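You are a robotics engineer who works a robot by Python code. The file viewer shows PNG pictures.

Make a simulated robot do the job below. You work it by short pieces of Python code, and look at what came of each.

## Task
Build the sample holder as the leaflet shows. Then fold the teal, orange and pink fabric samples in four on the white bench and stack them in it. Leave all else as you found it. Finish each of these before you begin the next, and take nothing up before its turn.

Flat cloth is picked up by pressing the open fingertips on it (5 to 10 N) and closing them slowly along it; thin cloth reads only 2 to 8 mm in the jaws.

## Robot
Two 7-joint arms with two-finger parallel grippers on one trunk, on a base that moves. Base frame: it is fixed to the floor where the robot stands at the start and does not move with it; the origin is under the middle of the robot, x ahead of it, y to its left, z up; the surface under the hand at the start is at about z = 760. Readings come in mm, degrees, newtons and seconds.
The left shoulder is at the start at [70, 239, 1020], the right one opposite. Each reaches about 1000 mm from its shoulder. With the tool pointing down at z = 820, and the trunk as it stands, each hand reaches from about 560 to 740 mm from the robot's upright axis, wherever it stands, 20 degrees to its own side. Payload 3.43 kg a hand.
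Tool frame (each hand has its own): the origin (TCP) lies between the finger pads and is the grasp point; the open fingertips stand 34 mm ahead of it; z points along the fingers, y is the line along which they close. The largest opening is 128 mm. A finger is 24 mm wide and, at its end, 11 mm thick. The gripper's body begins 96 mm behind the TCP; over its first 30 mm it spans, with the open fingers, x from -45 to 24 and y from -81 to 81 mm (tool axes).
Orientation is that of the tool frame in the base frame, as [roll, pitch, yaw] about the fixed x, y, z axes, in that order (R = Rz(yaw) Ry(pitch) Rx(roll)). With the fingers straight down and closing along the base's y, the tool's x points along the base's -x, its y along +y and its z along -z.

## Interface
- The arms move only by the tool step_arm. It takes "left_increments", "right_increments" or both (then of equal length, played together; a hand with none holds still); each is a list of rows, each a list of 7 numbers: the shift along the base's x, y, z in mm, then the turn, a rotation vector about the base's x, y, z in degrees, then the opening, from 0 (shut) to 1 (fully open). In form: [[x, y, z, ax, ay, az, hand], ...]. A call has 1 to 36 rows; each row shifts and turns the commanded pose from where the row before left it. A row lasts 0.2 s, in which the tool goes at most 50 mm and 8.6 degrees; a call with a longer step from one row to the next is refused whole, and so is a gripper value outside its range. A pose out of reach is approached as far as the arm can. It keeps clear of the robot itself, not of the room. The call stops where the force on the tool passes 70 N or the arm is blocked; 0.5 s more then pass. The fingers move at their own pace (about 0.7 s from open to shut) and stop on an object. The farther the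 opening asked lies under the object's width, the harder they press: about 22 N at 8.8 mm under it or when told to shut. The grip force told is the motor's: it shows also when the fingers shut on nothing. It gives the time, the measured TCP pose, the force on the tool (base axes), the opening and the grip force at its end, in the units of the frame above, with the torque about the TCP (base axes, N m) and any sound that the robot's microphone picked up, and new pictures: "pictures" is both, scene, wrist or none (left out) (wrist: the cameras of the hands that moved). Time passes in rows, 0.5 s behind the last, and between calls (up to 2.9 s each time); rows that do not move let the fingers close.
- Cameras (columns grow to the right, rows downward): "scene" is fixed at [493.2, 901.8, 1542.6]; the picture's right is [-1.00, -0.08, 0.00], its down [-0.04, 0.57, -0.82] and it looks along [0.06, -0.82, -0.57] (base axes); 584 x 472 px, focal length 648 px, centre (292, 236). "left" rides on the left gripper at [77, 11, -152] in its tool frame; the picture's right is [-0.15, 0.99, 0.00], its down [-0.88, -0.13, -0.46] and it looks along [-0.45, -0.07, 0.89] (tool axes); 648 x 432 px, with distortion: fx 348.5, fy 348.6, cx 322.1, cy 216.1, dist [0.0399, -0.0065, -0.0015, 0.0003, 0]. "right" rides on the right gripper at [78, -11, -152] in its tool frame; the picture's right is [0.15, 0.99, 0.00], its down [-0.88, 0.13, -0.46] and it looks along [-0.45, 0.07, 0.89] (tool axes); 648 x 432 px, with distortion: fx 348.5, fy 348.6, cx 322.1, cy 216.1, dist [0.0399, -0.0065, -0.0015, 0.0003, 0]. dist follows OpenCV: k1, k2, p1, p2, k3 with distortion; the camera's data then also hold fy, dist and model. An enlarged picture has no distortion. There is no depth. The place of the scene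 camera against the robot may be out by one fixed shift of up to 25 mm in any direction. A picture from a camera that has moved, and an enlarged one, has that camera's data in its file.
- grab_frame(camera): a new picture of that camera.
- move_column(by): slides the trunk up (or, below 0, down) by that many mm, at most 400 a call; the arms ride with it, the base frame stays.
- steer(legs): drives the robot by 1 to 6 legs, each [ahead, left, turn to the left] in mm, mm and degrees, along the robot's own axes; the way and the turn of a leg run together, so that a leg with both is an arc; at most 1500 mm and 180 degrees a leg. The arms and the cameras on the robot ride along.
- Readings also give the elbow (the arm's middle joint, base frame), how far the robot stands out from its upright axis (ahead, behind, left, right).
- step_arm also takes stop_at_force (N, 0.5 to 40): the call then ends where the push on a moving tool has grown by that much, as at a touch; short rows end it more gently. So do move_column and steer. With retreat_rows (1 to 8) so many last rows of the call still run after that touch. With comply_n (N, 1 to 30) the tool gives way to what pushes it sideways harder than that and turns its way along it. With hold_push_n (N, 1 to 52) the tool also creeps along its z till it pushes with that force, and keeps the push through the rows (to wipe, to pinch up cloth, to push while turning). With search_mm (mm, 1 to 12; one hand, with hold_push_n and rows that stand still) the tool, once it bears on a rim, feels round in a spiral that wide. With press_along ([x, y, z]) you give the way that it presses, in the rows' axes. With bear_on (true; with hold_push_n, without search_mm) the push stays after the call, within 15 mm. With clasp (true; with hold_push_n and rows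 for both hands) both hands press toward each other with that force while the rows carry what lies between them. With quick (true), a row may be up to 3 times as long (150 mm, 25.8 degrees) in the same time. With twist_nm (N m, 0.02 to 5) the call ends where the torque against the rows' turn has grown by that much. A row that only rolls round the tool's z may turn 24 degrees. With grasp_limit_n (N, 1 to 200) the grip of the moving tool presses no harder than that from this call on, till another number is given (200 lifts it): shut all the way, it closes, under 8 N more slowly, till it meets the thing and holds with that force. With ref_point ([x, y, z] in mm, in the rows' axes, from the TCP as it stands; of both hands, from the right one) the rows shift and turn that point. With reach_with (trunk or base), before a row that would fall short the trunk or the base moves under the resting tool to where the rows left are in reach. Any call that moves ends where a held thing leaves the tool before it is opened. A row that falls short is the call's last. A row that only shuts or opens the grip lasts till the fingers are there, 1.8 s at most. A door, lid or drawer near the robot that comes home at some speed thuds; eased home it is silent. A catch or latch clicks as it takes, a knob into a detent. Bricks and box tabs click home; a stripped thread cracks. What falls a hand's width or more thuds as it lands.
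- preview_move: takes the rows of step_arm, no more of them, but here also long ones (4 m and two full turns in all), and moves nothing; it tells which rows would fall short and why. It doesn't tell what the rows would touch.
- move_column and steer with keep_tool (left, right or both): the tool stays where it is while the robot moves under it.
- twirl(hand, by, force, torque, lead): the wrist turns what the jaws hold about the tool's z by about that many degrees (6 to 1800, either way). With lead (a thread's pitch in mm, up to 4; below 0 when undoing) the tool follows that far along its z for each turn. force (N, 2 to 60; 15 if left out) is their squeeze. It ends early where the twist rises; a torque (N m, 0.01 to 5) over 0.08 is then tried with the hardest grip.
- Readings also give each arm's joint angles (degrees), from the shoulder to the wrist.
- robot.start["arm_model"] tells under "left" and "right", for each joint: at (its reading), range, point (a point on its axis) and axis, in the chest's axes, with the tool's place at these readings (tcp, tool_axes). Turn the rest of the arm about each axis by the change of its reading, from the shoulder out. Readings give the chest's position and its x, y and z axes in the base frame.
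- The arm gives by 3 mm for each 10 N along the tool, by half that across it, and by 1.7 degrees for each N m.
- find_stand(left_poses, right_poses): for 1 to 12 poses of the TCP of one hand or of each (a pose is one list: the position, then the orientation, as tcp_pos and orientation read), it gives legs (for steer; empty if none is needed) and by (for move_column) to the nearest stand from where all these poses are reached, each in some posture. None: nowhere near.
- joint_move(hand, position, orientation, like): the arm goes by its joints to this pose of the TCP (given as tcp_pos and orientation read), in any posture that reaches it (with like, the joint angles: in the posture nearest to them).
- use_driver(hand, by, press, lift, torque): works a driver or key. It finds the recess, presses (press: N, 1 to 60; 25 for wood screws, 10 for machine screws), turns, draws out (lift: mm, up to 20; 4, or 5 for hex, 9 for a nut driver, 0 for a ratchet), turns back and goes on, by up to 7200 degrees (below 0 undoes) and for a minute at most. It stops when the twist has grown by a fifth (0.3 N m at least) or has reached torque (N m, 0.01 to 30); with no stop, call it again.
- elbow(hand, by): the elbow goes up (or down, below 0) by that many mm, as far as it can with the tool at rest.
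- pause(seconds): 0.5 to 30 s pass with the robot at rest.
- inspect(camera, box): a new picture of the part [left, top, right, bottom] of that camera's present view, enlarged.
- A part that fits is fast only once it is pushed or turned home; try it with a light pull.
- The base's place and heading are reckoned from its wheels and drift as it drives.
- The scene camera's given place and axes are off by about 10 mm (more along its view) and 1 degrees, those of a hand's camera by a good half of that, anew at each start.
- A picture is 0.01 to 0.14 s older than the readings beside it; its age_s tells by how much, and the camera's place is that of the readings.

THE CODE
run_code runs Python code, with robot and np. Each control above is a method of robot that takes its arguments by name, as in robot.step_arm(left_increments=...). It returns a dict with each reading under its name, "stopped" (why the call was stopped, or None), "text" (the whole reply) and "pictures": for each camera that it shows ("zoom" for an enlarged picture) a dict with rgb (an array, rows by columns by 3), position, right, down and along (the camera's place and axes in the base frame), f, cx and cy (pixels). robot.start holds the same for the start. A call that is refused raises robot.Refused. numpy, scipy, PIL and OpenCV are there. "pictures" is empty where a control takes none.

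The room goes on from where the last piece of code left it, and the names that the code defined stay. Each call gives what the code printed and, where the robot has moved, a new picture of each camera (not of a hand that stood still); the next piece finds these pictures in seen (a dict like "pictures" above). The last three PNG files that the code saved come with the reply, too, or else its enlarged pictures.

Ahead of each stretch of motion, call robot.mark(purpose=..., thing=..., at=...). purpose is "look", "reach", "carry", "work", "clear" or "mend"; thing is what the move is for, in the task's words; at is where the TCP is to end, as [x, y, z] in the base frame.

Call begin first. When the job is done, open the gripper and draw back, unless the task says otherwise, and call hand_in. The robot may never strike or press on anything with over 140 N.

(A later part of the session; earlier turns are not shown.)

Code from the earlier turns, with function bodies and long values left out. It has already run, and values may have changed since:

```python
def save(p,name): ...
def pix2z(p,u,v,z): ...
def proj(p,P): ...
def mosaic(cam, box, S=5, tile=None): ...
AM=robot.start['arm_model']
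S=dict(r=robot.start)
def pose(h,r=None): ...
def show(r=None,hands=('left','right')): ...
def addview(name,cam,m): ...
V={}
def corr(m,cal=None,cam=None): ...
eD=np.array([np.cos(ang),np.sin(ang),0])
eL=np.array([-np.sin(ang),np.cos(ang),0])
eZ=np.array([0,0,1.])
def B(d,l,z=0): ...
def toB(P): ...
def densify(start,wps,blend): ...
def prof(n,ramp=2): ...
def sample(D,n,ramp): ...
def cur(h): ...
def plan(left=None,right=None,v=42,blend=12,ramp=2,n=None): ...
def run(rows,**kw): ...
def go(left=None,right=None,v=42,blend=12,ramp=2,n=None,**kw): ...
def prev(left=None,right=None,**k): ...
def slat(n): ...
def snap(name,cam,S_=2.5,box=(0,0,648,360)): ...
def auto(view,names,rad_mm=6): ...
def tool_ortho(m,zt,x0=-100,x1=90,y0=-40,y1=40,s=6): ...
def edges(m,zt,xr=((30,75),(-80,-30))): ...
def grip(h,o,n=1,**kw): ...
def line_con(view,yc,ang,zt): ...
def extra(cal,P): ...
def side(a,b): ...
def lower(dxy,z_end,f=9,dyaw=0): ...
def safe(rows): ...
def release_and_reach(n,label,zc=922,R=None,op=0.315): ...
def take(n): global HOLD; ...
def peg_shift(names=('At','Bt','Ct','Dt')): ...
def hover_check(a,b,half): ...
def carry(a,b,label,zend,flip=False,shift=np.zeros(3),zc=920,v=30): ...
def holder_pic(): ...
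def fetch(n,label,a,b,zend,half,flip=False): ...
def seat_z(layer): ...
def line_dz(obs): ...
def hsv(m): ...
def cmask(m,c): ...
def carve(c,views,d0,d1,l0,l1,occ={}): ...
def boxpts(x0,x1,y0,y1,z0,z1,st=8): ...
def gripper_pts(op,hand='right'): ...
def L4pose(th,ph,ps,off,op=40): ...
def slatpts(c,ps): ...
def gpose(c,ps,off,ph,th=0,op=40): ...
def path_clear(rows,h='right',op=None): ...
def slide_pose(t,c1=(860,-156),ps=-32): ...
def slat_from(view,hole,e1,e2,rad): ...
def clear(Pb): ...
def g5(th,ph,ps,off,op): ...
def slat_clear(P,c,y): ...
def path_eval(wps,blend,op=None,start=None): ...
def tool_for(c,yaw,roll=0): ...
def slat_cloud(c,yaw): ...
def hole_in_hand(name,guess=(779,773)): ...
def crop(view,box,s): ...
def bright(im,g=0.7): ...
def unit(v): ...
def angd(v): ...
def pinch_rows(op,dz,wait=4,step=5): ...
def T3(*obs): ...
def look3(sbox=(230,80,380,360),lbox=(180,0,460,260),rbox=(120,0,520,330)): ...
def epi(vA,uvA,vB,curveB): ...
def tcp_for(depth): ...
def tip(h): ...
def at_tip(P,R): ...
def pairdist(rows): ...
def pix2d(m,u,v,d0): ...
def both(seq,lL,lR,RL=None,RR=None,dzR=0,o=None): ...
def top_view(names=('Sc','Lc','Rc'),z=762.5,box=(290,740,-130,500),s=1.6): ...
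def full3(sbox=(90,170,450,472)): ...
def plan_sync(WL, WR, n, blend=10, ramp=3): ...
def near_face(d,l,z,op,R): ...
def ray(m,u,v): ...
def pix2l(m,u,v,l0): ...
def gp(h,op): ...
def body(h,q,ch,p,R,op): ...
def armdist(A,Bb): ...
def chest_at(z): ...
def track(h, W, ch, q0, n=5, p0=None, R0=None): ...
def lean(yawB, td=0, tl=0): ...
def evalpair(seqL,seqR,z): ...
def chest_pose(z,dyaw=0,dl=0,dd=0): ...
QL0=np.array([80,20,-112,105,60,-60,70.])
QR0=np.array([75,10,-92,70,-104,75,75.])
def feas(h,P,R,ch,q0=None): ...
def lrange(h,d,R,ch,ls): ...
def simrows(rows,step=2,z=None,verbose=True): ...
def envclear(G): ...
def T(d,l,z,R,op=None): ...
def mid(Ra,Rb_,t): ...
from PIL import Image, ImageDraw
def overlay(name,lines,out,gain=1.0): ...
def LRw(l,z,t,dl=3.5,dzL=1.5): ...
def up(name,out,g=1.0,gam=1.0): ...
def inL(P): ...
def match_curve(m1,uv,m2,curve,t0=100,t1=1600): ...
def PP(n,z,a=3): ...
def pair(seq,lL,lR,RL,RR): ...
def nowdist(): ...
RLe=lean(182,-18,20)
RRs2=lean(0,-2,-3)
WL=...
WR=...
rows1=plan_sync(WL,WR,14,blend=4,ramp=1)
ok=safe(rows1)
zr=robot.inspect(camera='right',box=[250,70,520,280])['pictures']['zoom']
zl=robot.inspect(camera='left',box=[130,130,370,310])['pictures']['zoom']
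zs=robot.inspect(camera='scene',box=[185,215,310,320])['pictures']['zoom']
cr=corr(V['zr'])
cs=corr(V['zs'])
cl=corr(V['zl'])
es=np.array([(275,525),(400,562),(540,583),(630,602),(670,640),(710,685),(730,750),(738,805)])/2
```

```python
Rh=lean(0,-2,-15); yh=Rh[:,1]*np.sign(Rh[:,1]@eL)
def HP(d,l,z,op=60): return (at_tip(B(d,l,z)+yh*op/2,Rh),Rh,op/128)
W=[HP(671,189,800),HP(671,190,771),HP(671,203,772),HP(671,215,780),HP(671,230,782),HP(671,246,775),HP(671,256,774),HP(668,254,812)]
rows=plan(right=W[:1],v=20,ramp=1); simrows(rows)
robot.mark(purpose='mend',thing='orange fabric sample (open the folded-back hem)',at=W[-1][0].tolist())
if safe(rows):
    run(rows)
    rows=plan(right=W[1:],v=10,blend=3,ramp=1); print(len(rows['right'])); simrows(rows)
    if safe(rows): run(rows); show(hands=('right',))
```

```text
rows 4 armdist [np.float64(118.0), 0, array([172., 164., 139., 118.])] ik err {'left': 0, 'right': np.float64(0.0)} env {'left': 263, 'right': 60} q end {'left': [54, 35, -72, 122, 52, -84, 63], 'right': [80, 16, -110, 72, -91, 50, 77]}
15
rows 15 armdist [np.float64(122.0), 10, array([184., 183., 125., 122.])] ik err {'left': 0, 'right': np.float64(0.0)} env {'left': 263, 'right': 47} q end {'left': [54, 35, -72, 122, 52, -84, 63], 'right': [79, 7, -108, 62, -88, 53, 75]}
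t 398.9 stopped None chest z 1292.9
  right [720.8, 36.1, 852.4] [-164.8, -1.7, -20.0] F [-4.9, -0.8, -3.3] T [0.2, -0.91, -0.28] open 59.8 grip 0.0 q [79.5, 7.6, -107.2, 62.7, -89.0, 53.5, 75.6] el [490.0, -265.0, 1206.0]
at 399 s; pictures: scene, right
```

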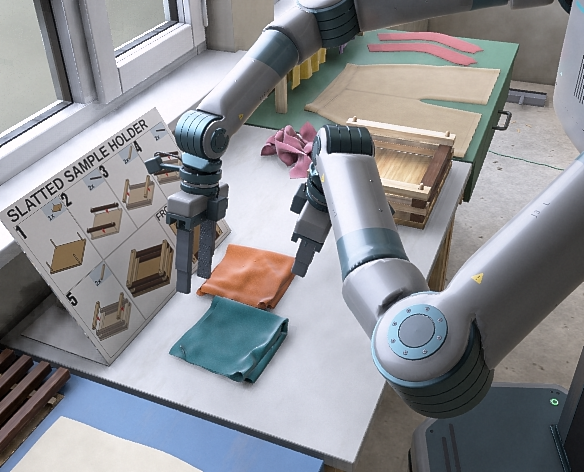

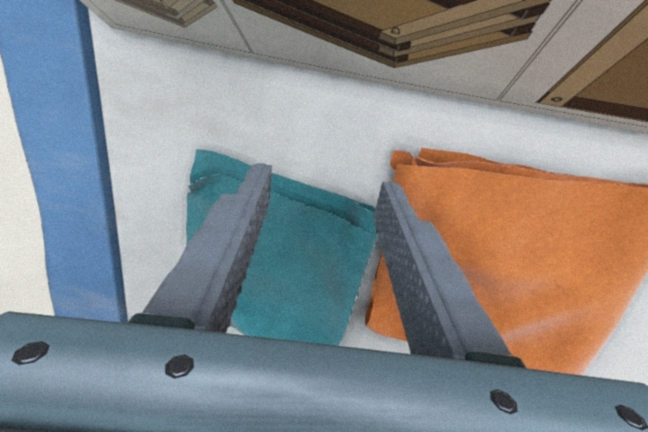

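```python
zr=robot.inspect(camera='right',box=[300,90,620,330])['pictures']['zoom']; addview('zr','right',zr); up('zr','a.png')
zl=robot.inspect(camera='left',box=[170,140,400,300])['pictures']['zoom']; addview('zl','left',zl); up('zl','b.png',1.2,0.9)
zs=robot.inspect(camera='scene',box=[185,215,310,320])['pictures']['zoom']; addview('zs','scene',zs); up('zs','c.png',1.1,0.9)
```

```text
at 399 s; pictures: a.png, b.png, c.png
```

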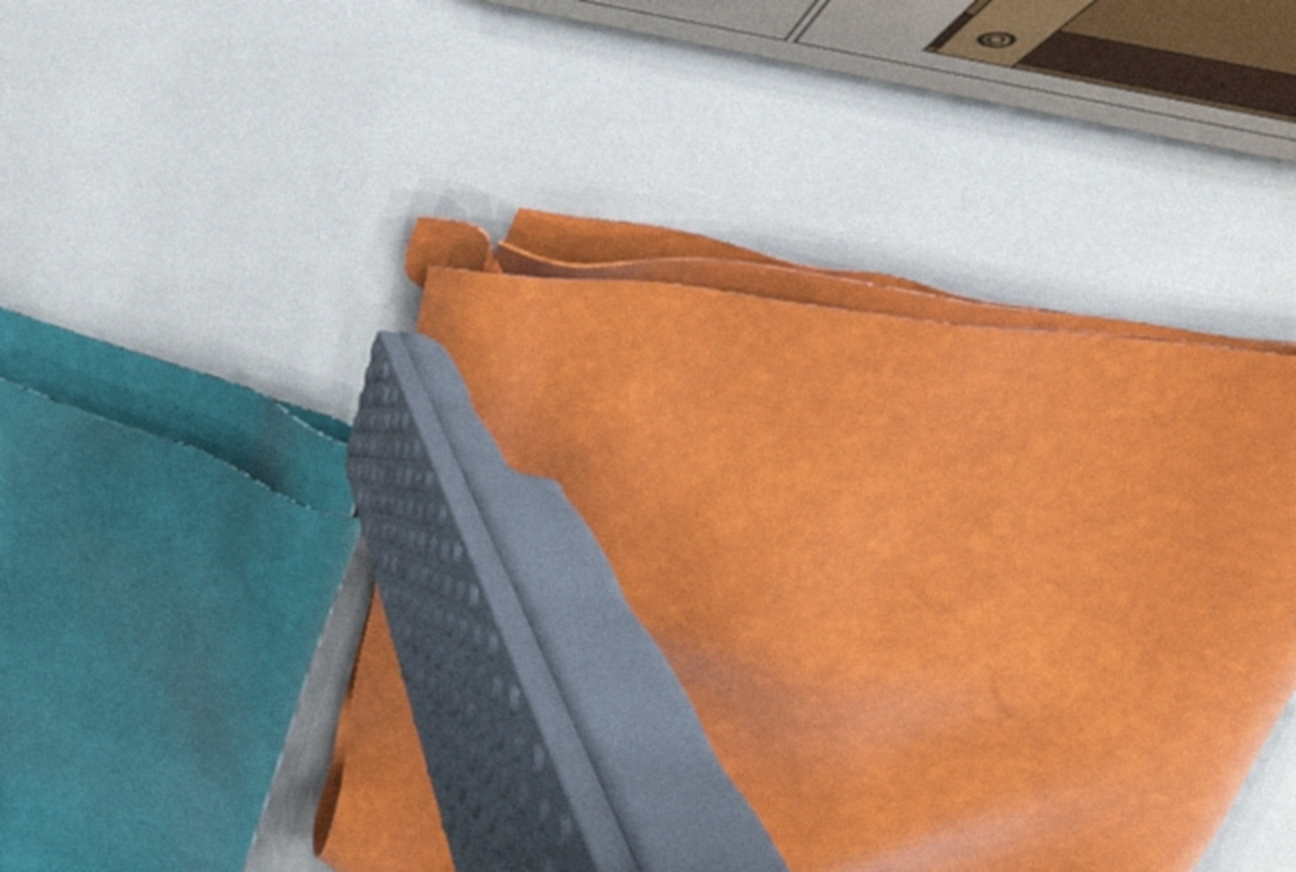

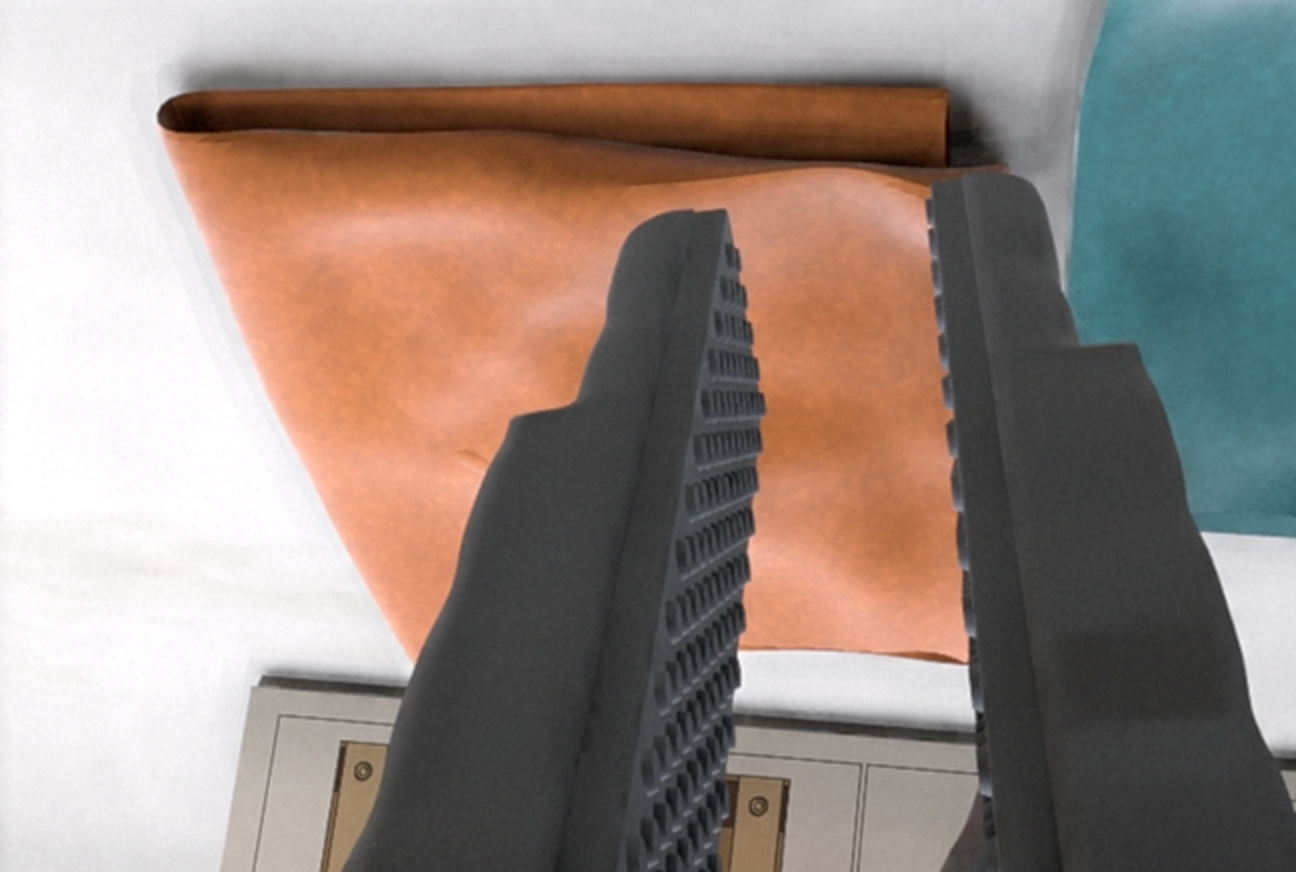

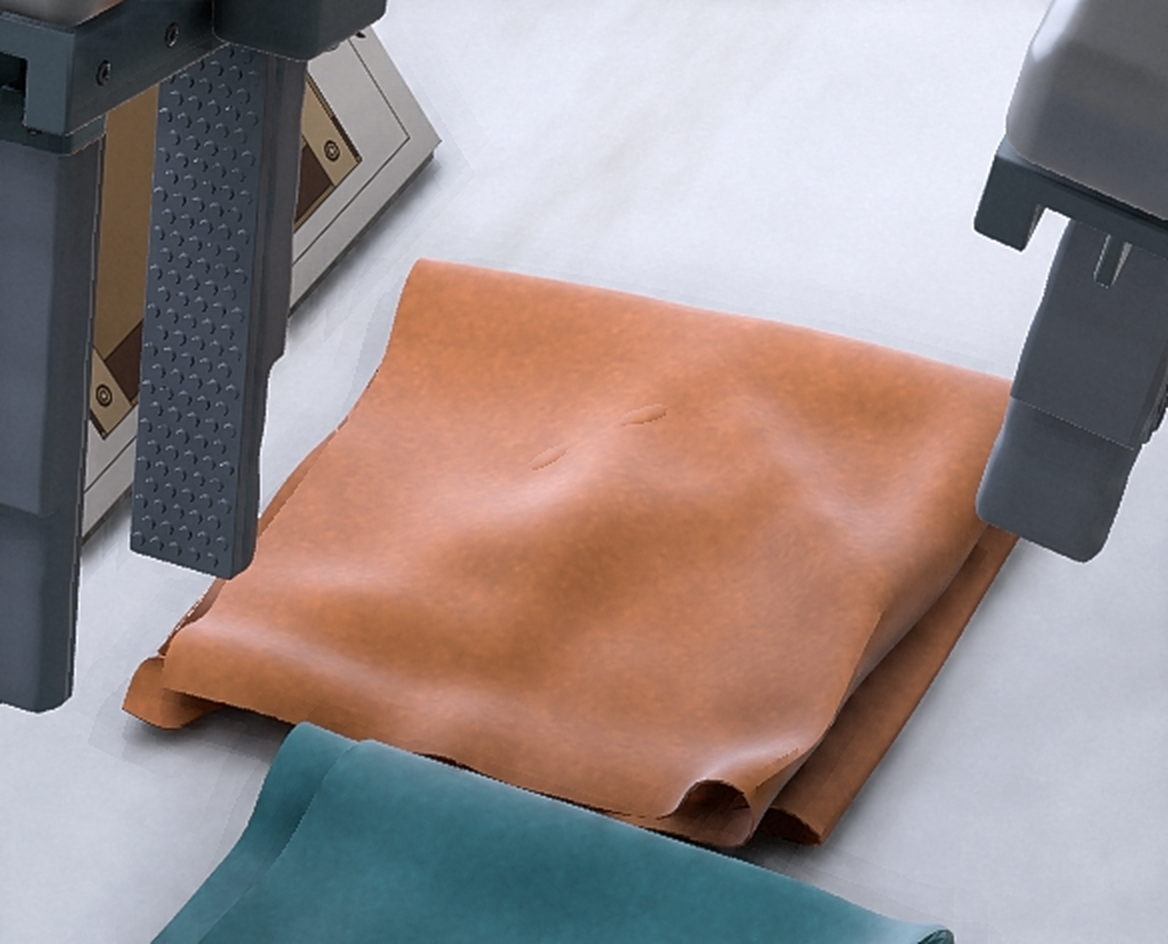

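```python
up('pkL','b.png',1.1,0.9); up('pkR','a.png',1.0,1.0); up('pkS','c.png',1.1,0.9)
```

```text
at 399 s; pictures: b.png, a.png, c.png
```

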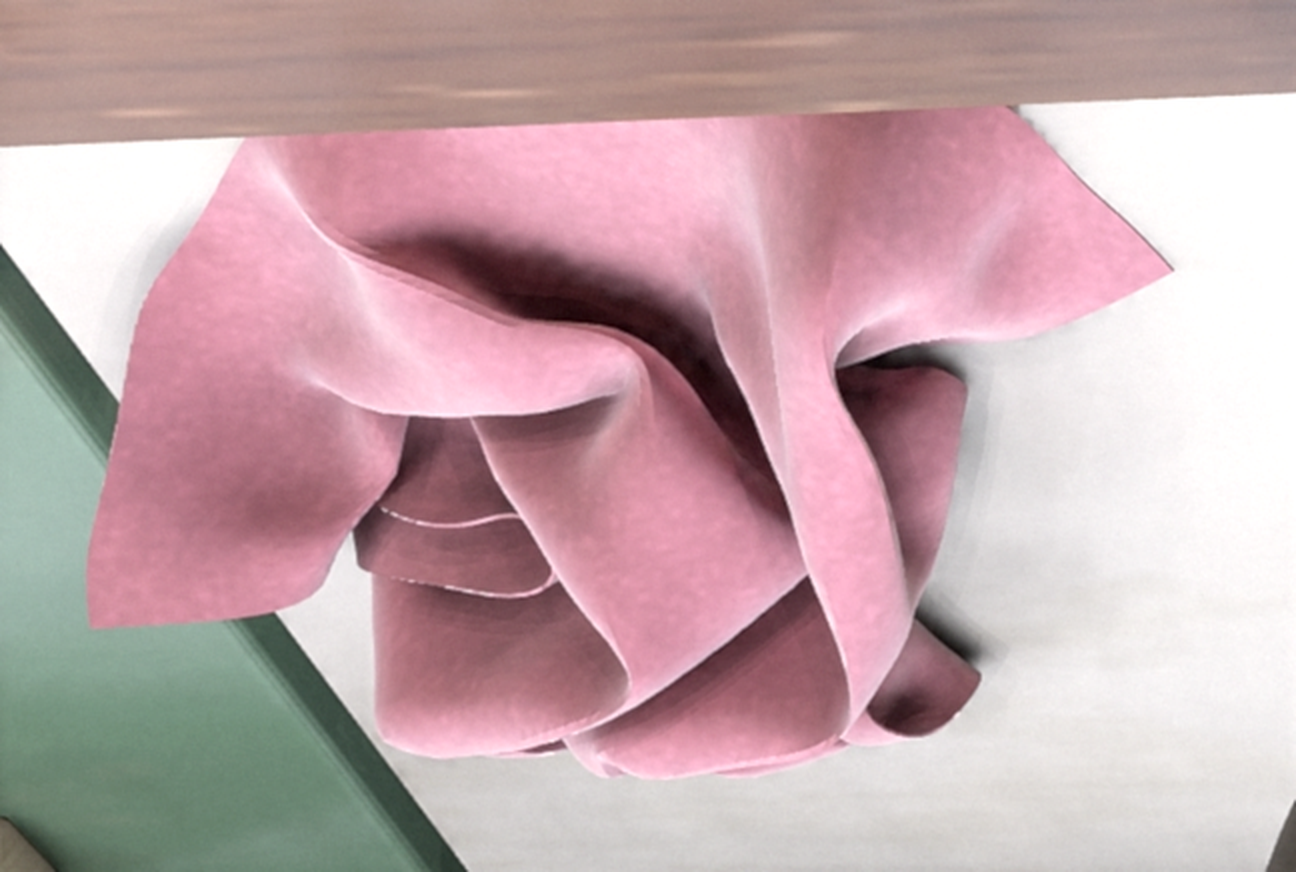

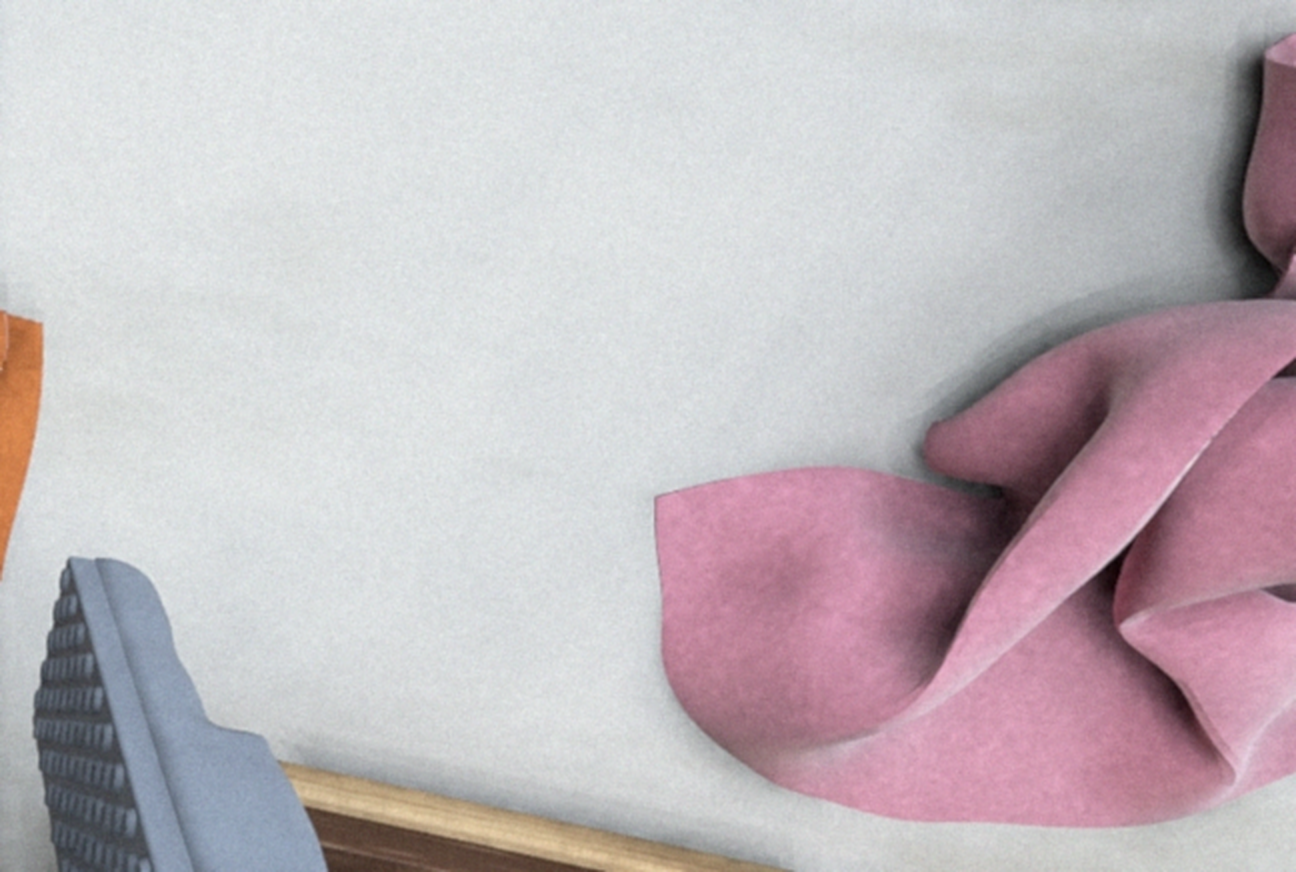

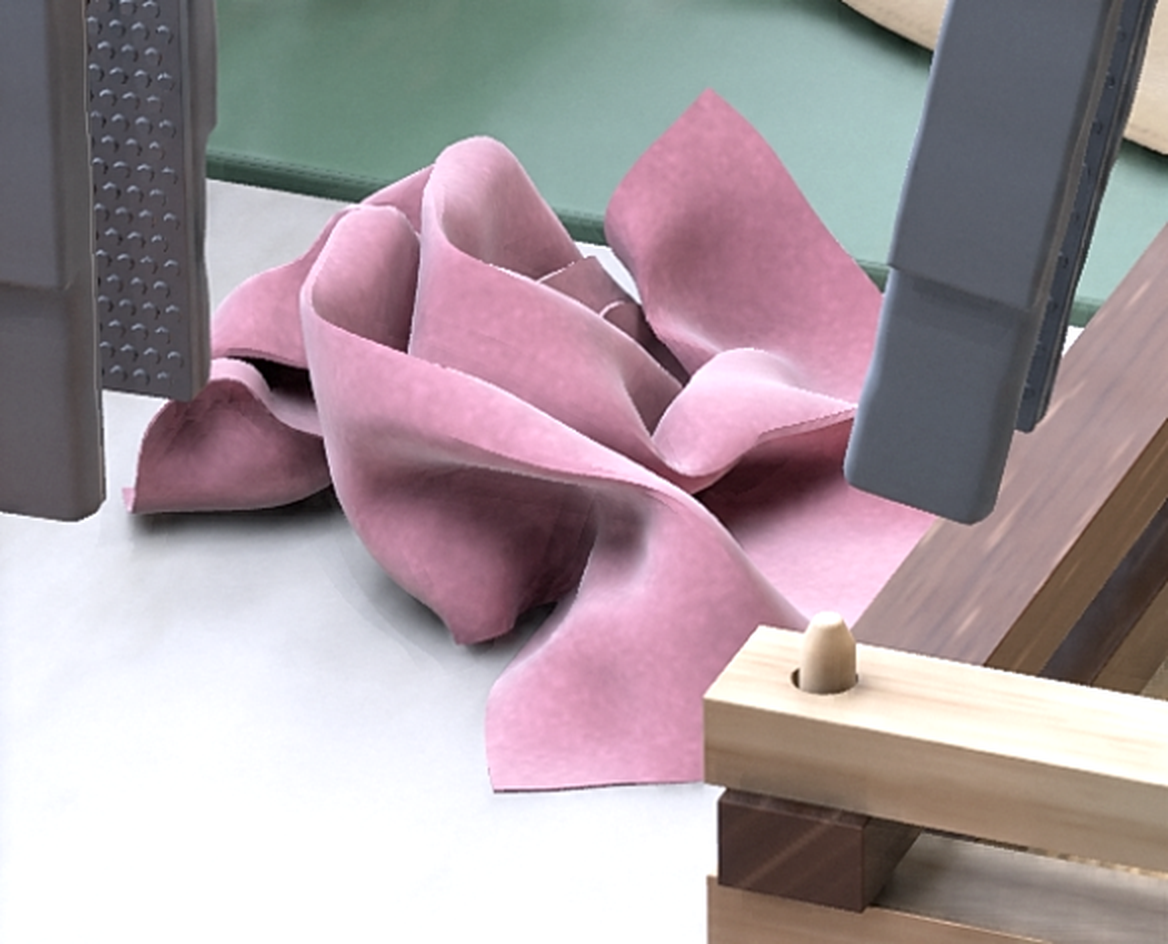

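```python
def cropB(name,P,half,S_=3):
    m=corr(V[name]); uv=np.array(proj(m,P)).ravel()[:2]; H,W=m['rgb'].shape[:2]
    x0,y0=int(max(0,uv[0]-half)),int(max(0,uv[1]-half)); x1,y1=int(min(W,uv[0]+half)),int(min(H,uv[1]+half))
    return (x0,y0,x1,y1)
Pk=B(720,-330,780)
for k in ['R0','R1','R10','R12','R13','R14','R15','R18','R19','R5']:
    print(k,np.round(np.array(proj(corr(V[k]),Pk)).ravel()[:2]),V[k]['rgb'].shape)
a=V['R10']['rgb']; Image.fromarray(a).save('a.png')
bx=cropB('R1',Pk,200); print(bx); Image.fromarray(V['R1']['rgb'][bx[1]:bx[3],bx[0]:bx[2]]).resize(((bx[2]-bx[0])*3,(bx[3]-bx[1])*3),Image.LANCZOS).save('b.png')
```

```text
R0 [363. 739.] (950, 1620, 3)
R1 [555. 459.] (950, 1620, 3)
R10 [1120.  609.] (900, 1620, 3)
R12 [1076.  822.] (900, 1620, 3)
R13 [1383. 1412.] (900, 1620, 3)
R14 [1494.  729.] (900, 1620, 3)
R15 [  93. 1473.] (900, 1620, 3)
R18 [ 514. 1382.] (900, 1620, 3)
R19 [-154. 1220.] (900, 1620, 3)
R5 [1684.  681.] (900, 1620, 3)
(354, 259, 754, 659)
at 399 s; pictures: a.png, b.png
```

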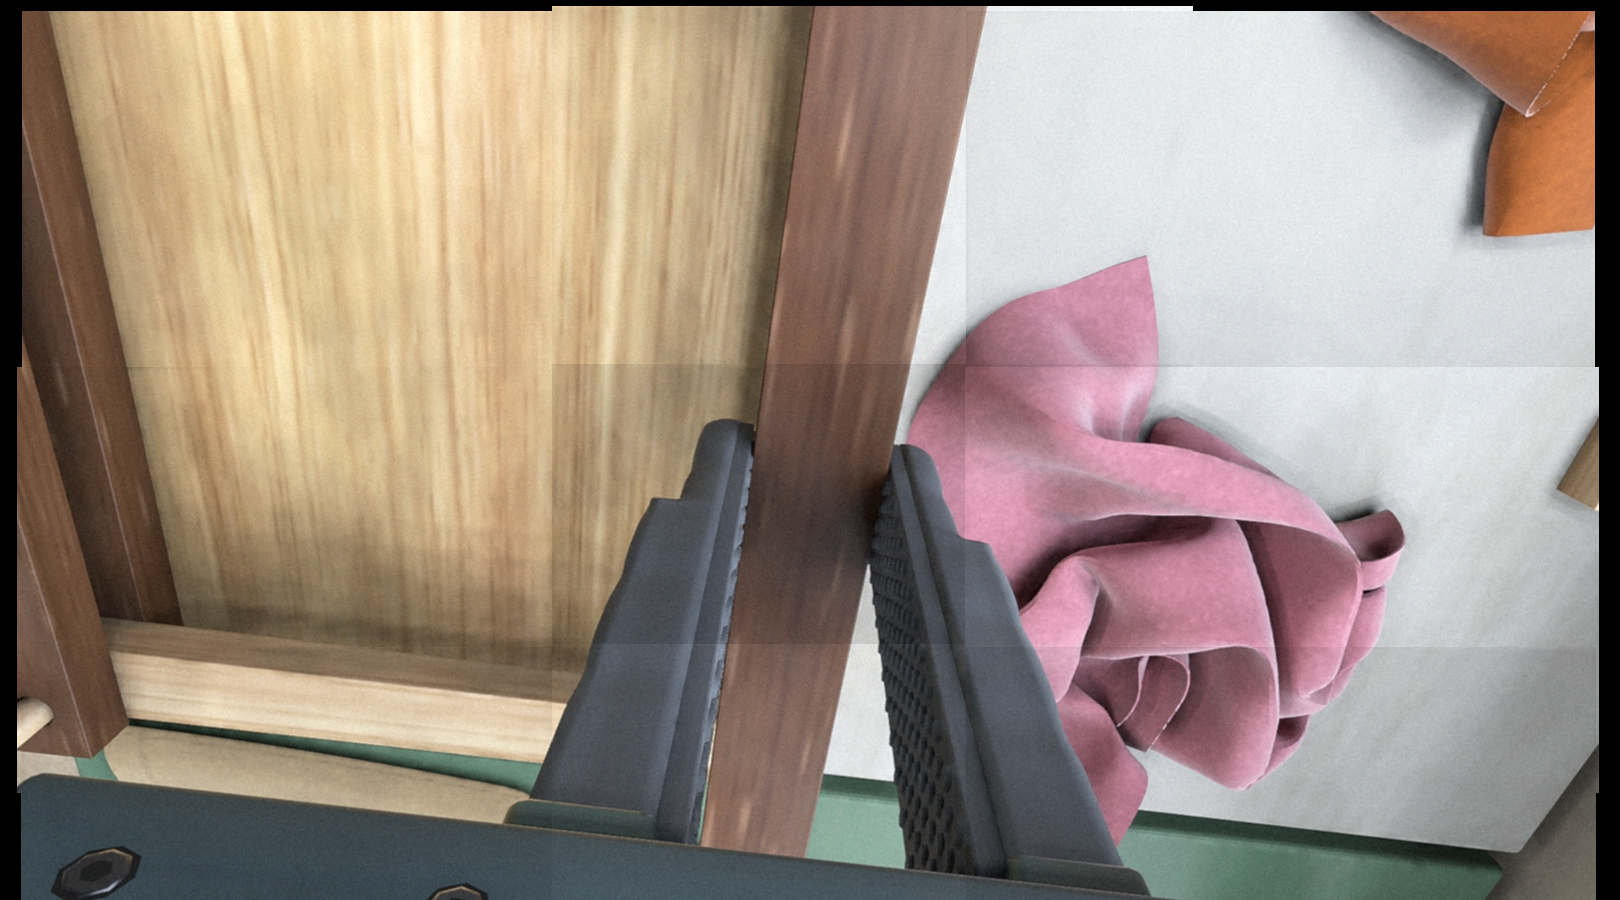

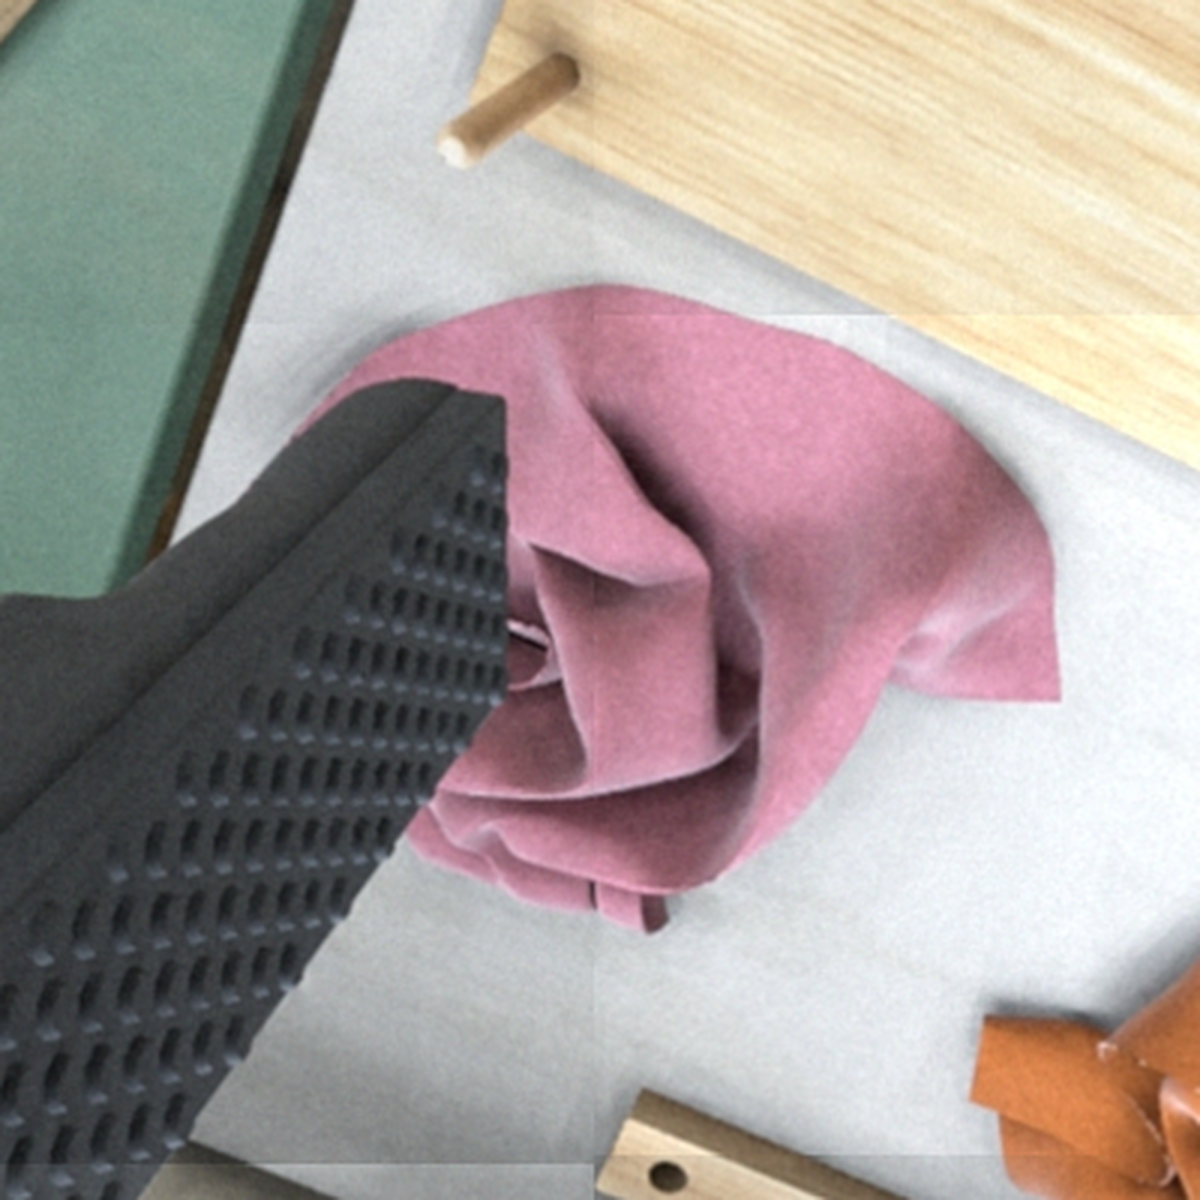

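```python
up('pkL','a.png'); up('pkR','b.png'); up('pkS','c.png')
for k in ['pkL','pkR','pkS']: print(k, V[k]['rgb'].shape, np.round(toB(np.array(V[k]['position']))), V[k]['f'])
```

```text
pkL (436, 648, 3) [ 433.  -59. 1102.] 1091.5
pkR (436, 648, 3) [ 771.  -30. 1109.] 771.7
pkS (472, 584, 3) [ 164. 1015. 1543.] 3986.0
at 399 s; pictures: a.png, b.png, c.png
```

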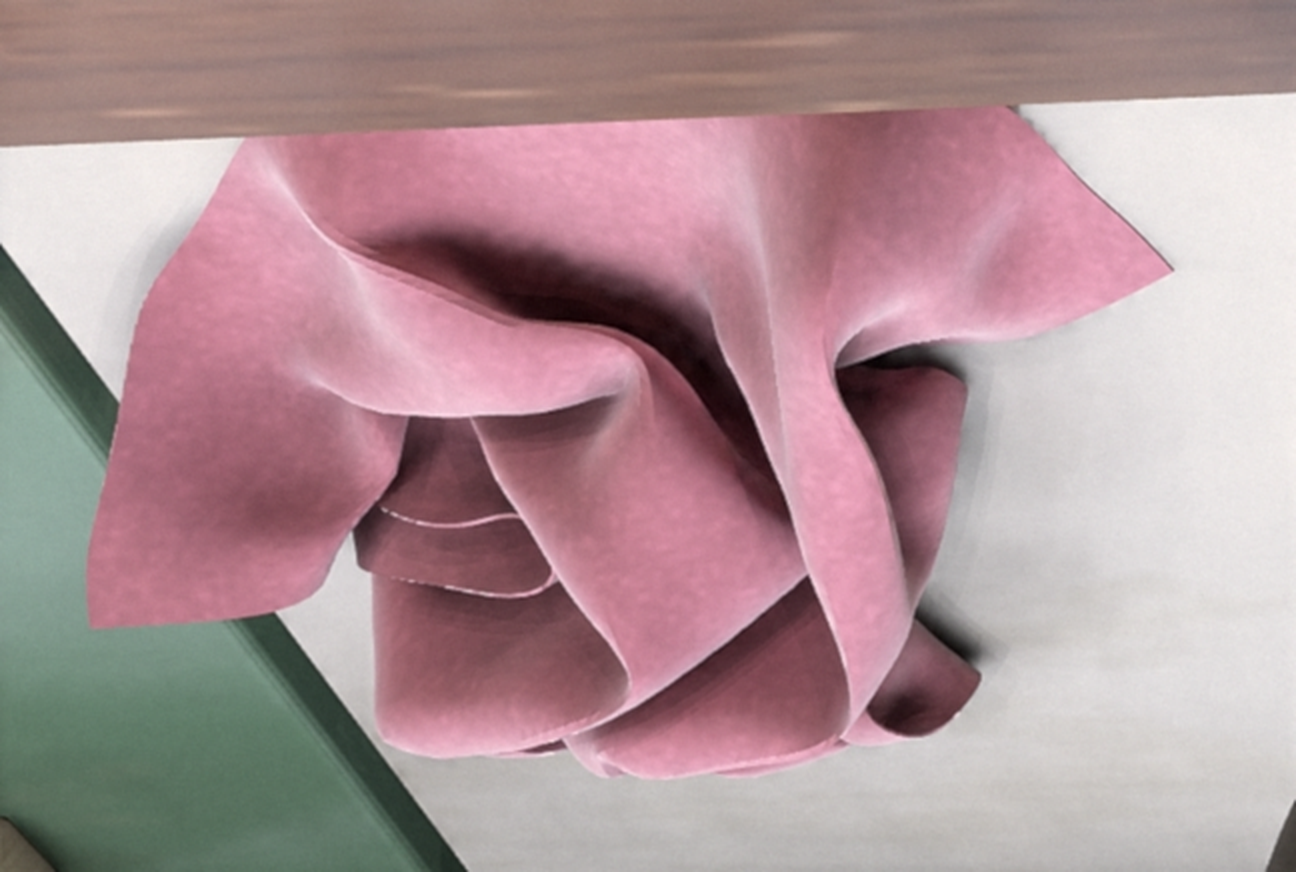

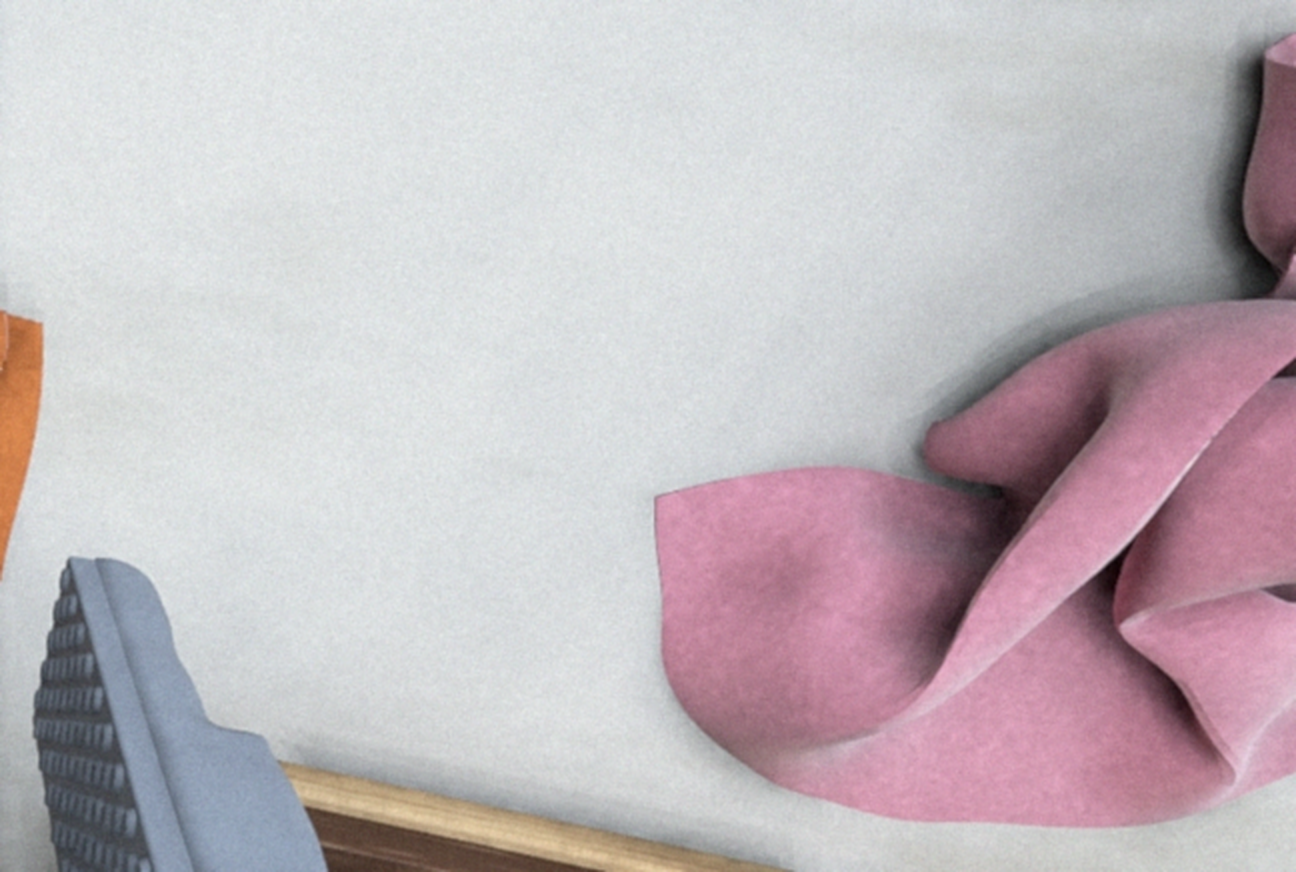

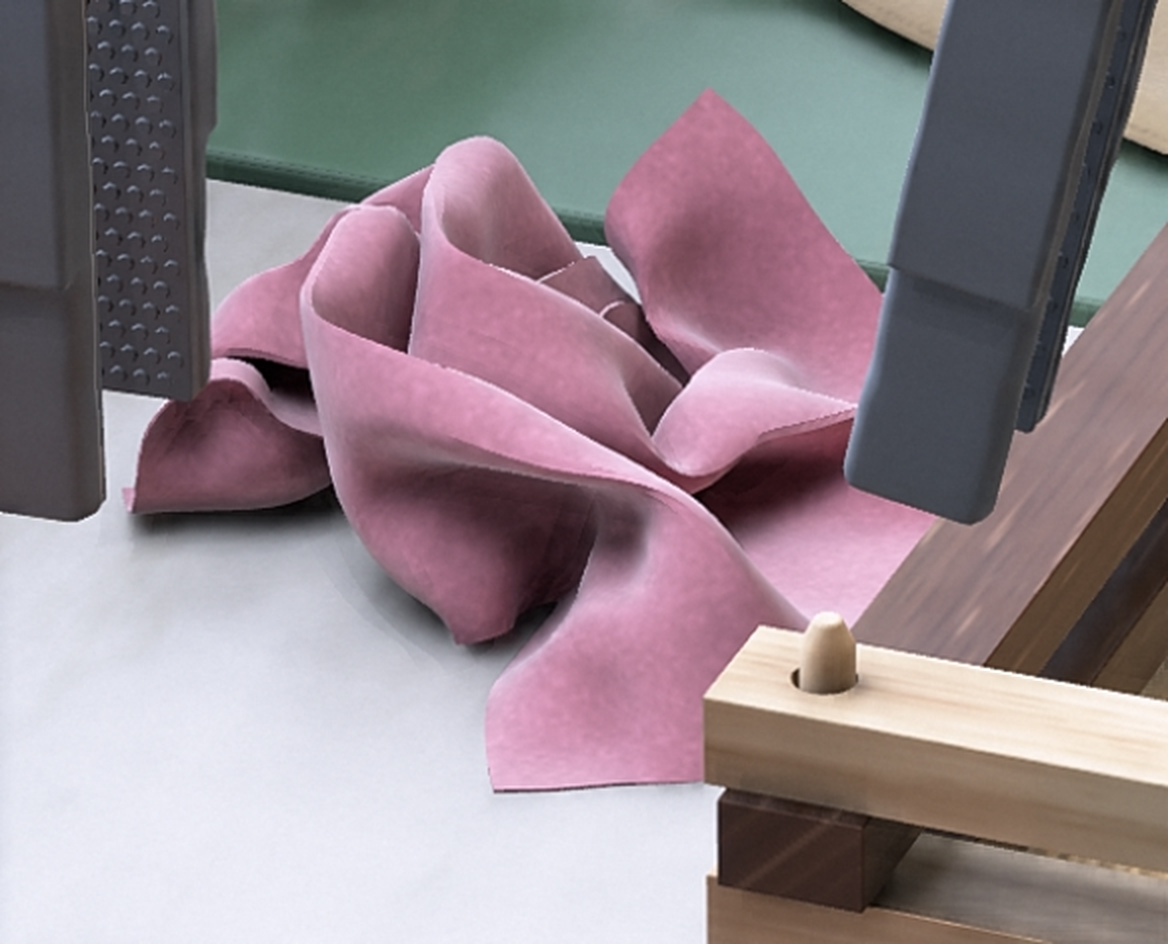

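```python
print('standing'); Xs=T3(('pkL',45,314),('pkS',355,45))
print('flat'); Xf=T3(('pkL',586,135),('pkR',327,248),('pkS',247,396))
print('flat LR'); T3(('pkL',586,135),('pkR',327,248))
print('flat LS'); T3(('pkL',586,135),('pkS',247,396))
mL=corr(V['pkL']); mS=corr(V['pkS']); mR=corr(V['pkR'])
# edges at the standing corner
e1S=np.array([[710,89],[760,150],[810,220],[850,265],[885,295]])/2.
e1L=np.array([[90,628],[87,570],[103,480],[115,410],[135,330],[150,285],[200,210],[245,140]])/2.
for uv in e1S[1:]: print('near edge',match_curve(mS,uv,mL,e1L))
e2S=np.array([[710,89],[660,138],[620,180],[606,215],[612,255],[640,300],[660,340]])/2.
e2L=np.array([[90,628],[180,622],[280,610],[315,595],[335,560],[355,520],[395,470],[405,420]])/2.
for uv in e2S[1:]: print('other edge',match_curve(mS,uv,mL,e2L))
# edges at flat corner
f1R=np.array([[655,497],[660,580],[665,660],[685,712],[740,765],[800,797],[900,820],[1050,826],[1130,825],[1220,803],[1296,772]])/2.
for uv in f1R: print('near edge R',np.round(toB(pix2z(mR,uv[0],uv[1],763))))
f2R=np.array([[655,497],[750,474],[830,467],[900,475],[1000,490]])/2.
f2L=np.array([[1172,270],[1090,310],[1020,337],[900,345],[840,368]])/2.
for uv in f2R[1:]: print('flat other edge',match_curve(mR,uv,mL,f2L))
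f1L=np.array([[1172,270],[1090,185],[1010,107]])/2.
for uv in f1L[1:]: print('flat near edge',match_curve(mL,uv,mR,f1R))
```

```text
standing
[ 733.5 -417.7  812.2] err [1. 1.]
flat
[ 695.4 -209.4  761.1] err [0.8 0.4 0.8]
flat LR
[ 695.3 -209.8  759.8] err [0.1 0.1]
flat LS
[ 695.1 -209.4  761.4] err [0.8 0.8]
near edge (array([ 680.8, -312.8,  855.3]), np.float64(142.3))
near edge (array([ 669.4, -310.9,  843. ]), np.float64(142.7))
near edge (array([ 660.6, -310.1,  835.1]), np.float64(136.7))
near edge (array([ 653.1, -310.1,  829.8]), np.float64(120.3))
other edge (array([ 699.5, -306.4,  857.6]), np.float64(81.7))
other edge (array([ 705.5, -300.1,  850.3]), np.float64(111.3))
other edge (array([ 707. , -296.2,  844.2]), np.float64(123.9))
other edge (array([ 704.7, -293.4,  837.2]), np.float64(123.2))
other edge (array([ 698.1, -291.9,  829.2]), np.float64(116.6))
other edge (array([ 693.1, -290.1,  822.2]), np.float64(118.9))
near edge R [ 696. -208.  763.]
near edge R [ 678. -218.  763.]
near edge R [ 659. -228.  763.]
near edge R [ 648. -239.  763.]
near edge R [ 638. -258.  763.]
near edge R [ 633. -276.  763.]
near edge R [ 633. -302.  763.]
near edge R [ 640. -338.  763.]
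near edge R [ 645. -356.  763.]
near edge R [ 656. -373.  763.]
near edge R [ 668. -385.  763.]
flat other edge (array([ 704.9, -228.4,  759.1]), np.float64(0.5))
flat other edge (array([ 710.7, -244.2,  759.9]), np.float64(0.6))
flat other edge (array([ 712.5, -260.4,  759.3]), np.float64(0.9))
flat other edge (array([ 714.9, -281.2,  762.4]), np.float64(0.4))
flat near edge (array([ 675.1, -221.3,  758.1]), np.float64(0.3))
flat near edge (array([ 656.9, -231.8,  757.3]), np.float64(0.3))
at 399 s; pictures: none, as the robot has not moved
```

```python
m=addview('Sc','scene',mosaic('scene',[60,60,584,472],2.4)); save(m,'a.png')
p=robot.grab_frame(camera='right')['pictures']['right']; save(p,'b.png')
p=robot.grab_frame(camera='left')['pictures']['left']; save(p,'c.png')
```

```text
at 399 s; pictures: a.png, b.png, c.png
```

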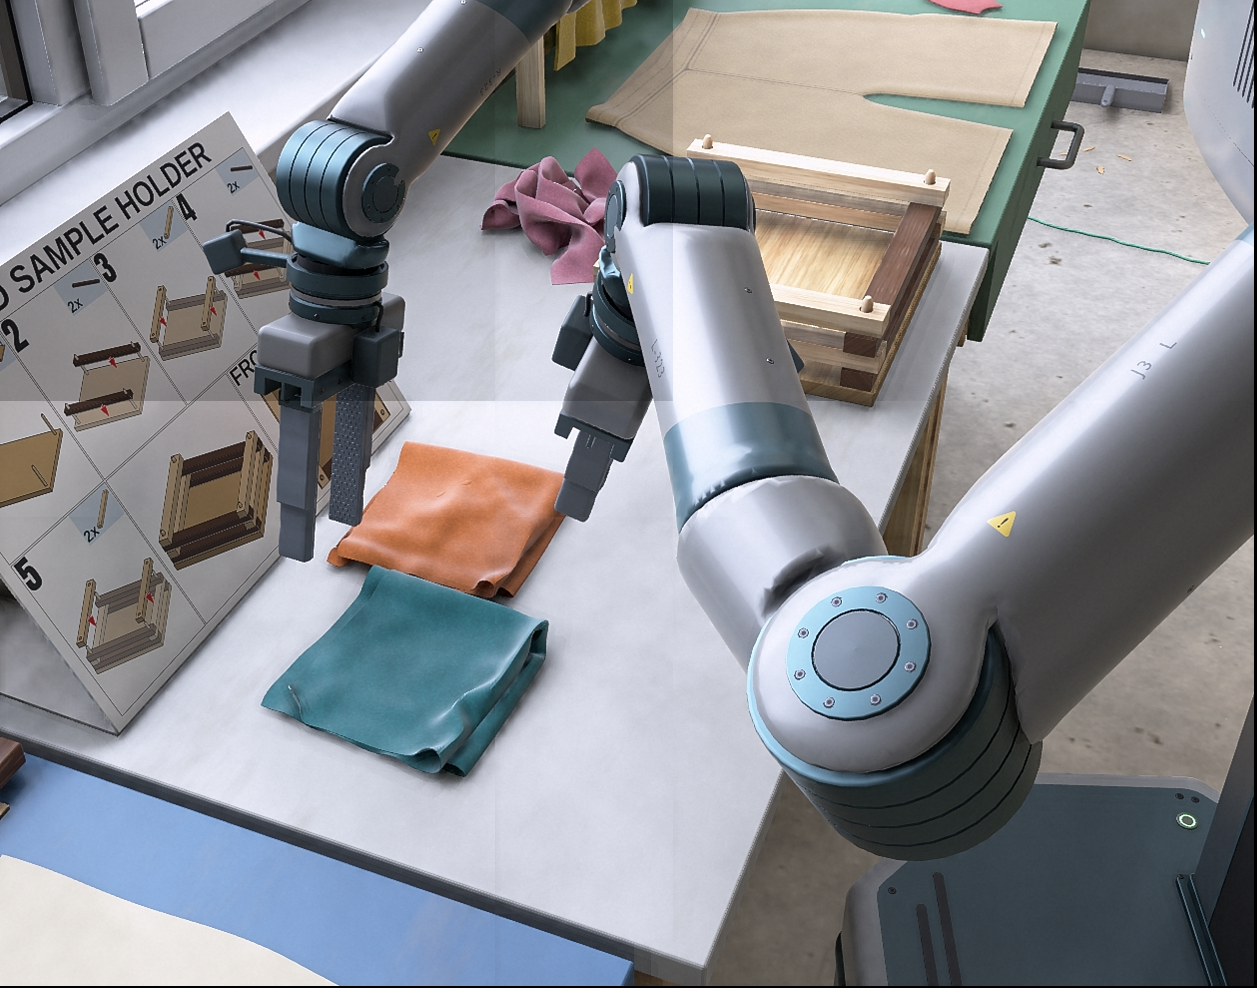

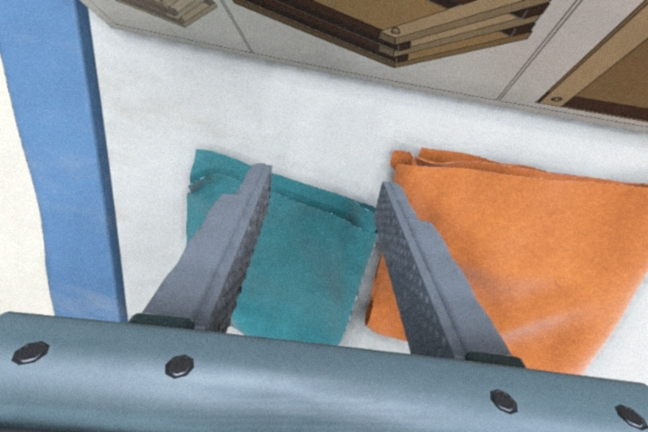

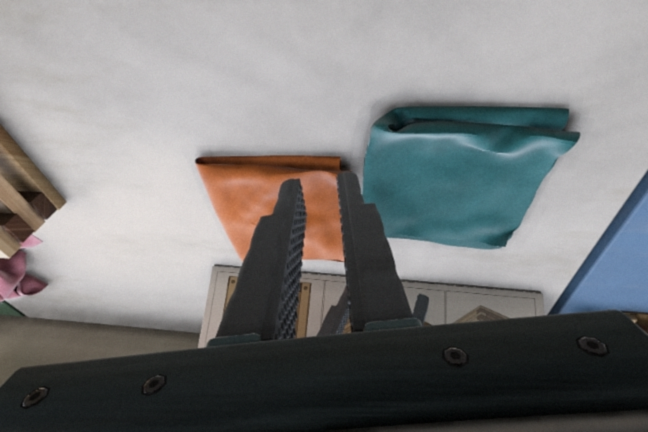

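```python
print(S['r']['text'])
for uv in e1S[1:]: print('near edge',match_curve(mS,uv,mL,e1L,1300,2200))
for uv in e2S[1:]: print('other edge',match_curve(mS,uv,mL,e2L,1300,2200))
p=robot.grab_frame(camera='scene')['pictures']['scene']; Image.fromarray(p['rgb']).resize((1168,944),Image.LANCZOS).save('a.png')
print(eD,eL,eZ)
print(AM['left']['range'],AM['right']['range'],QL0,QR0)
```

```text
t: 398.9
left_tcp_pos: [524.8, 74.9, 912.2]
left_orientation: [-168.6, 16.9, 166.0]
left_contact_force: [1.0, -0.3, -0.2]
left_ft_torque: [0.01, 0.18, -0.11]
left_opening: 19.6
left_finger_force: 0.1
left_joint angles: [54.0, 34.6, -71.7, 121.5, 52.4, -83.9, 63.1]
left_elbow: [375.0, 457.0, 1084.0]
right_tcp_pos: [720.8, 36.1, 852.4]
right_orientation: [-164.8, -1.7, -20.0]
right_contact_force: [-4.9, -0.8, -3.3]
right_ft_torque: [0.2, -0.91, -0.28]
right_opening: 59.8
right_finger_force: 0.0
right_joint angles: [79.5, 7.6, -107.2, 62.7, -89.0, 53.5, 75.6]
right_elbow: [490.0, -265.0, 1206.0]
right joints allow a turn about the tool's z of: [100.0, -240.0]
trunk travel left (down, up): [-773.0, 167.0]
robot x, y, heading: [-1.3, -1.5, -0.2]
stands out: [800.0, 300.0, 540.0, 350.0]
chest position: [5.8, 0.9, 1292.9]
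chest axes: [[1.0, 0.0, -0.0045], [0.0, 1.0, -0.0007], [0.0045, 0.0007, 1.0]]
near edge (array([ 723. , -418.7,  800.5]), np.float64(0.2))
near edge (array([ 711.1, -417.9,  786.6]), np.float64(0.4))
near edge (array([ 700.2, -413.3,  780. ]), np.float64(0.4))
near edge (array([ 689.3, -405.8,  778.4]), np.float64(0.2))
other edge (array([ 749.5, -427.2,  795. ]), np.float64(0.0))
other edge (array([ 755.1, -417.8,  788.4]), np.float64(0.0))
other edge (array([ 750.2, -398.3,  789.8]), np.float64(0.2))
other edge (array([ 746.5, -392.5,  783.8]), np.float64(0.2))
other edge (array([ 736.8, -384.6,  778.6]), np.float64(0.3))
other edge (array([ 728.4, -375.3,  775.2]), np.float64(0.1))
[ 0.9 -0.3  0. ] [0.3 0.9 0. ] [0. 0. 1.]
[[-66.0, 170.0], [-23.0, 147.0], [-147.0, 147.0], [2.0, 144.0], [-164.0, 164.0], [-115.0, 115.0], [-172.0, 172.0]] [[-66.0, 170.0], [-23.0, 147.0], [-147.0, 147.0], [2.0, 144.0], [-164.0, 164.0], [-115.0, 115.0], [-172.0, 172.0]] [  80.   20. -112.  105.   60.  -60.   70.] [  75.   10.  -92.   70. -104.   75.   75.]
at 399 s; pictures: a.png
```

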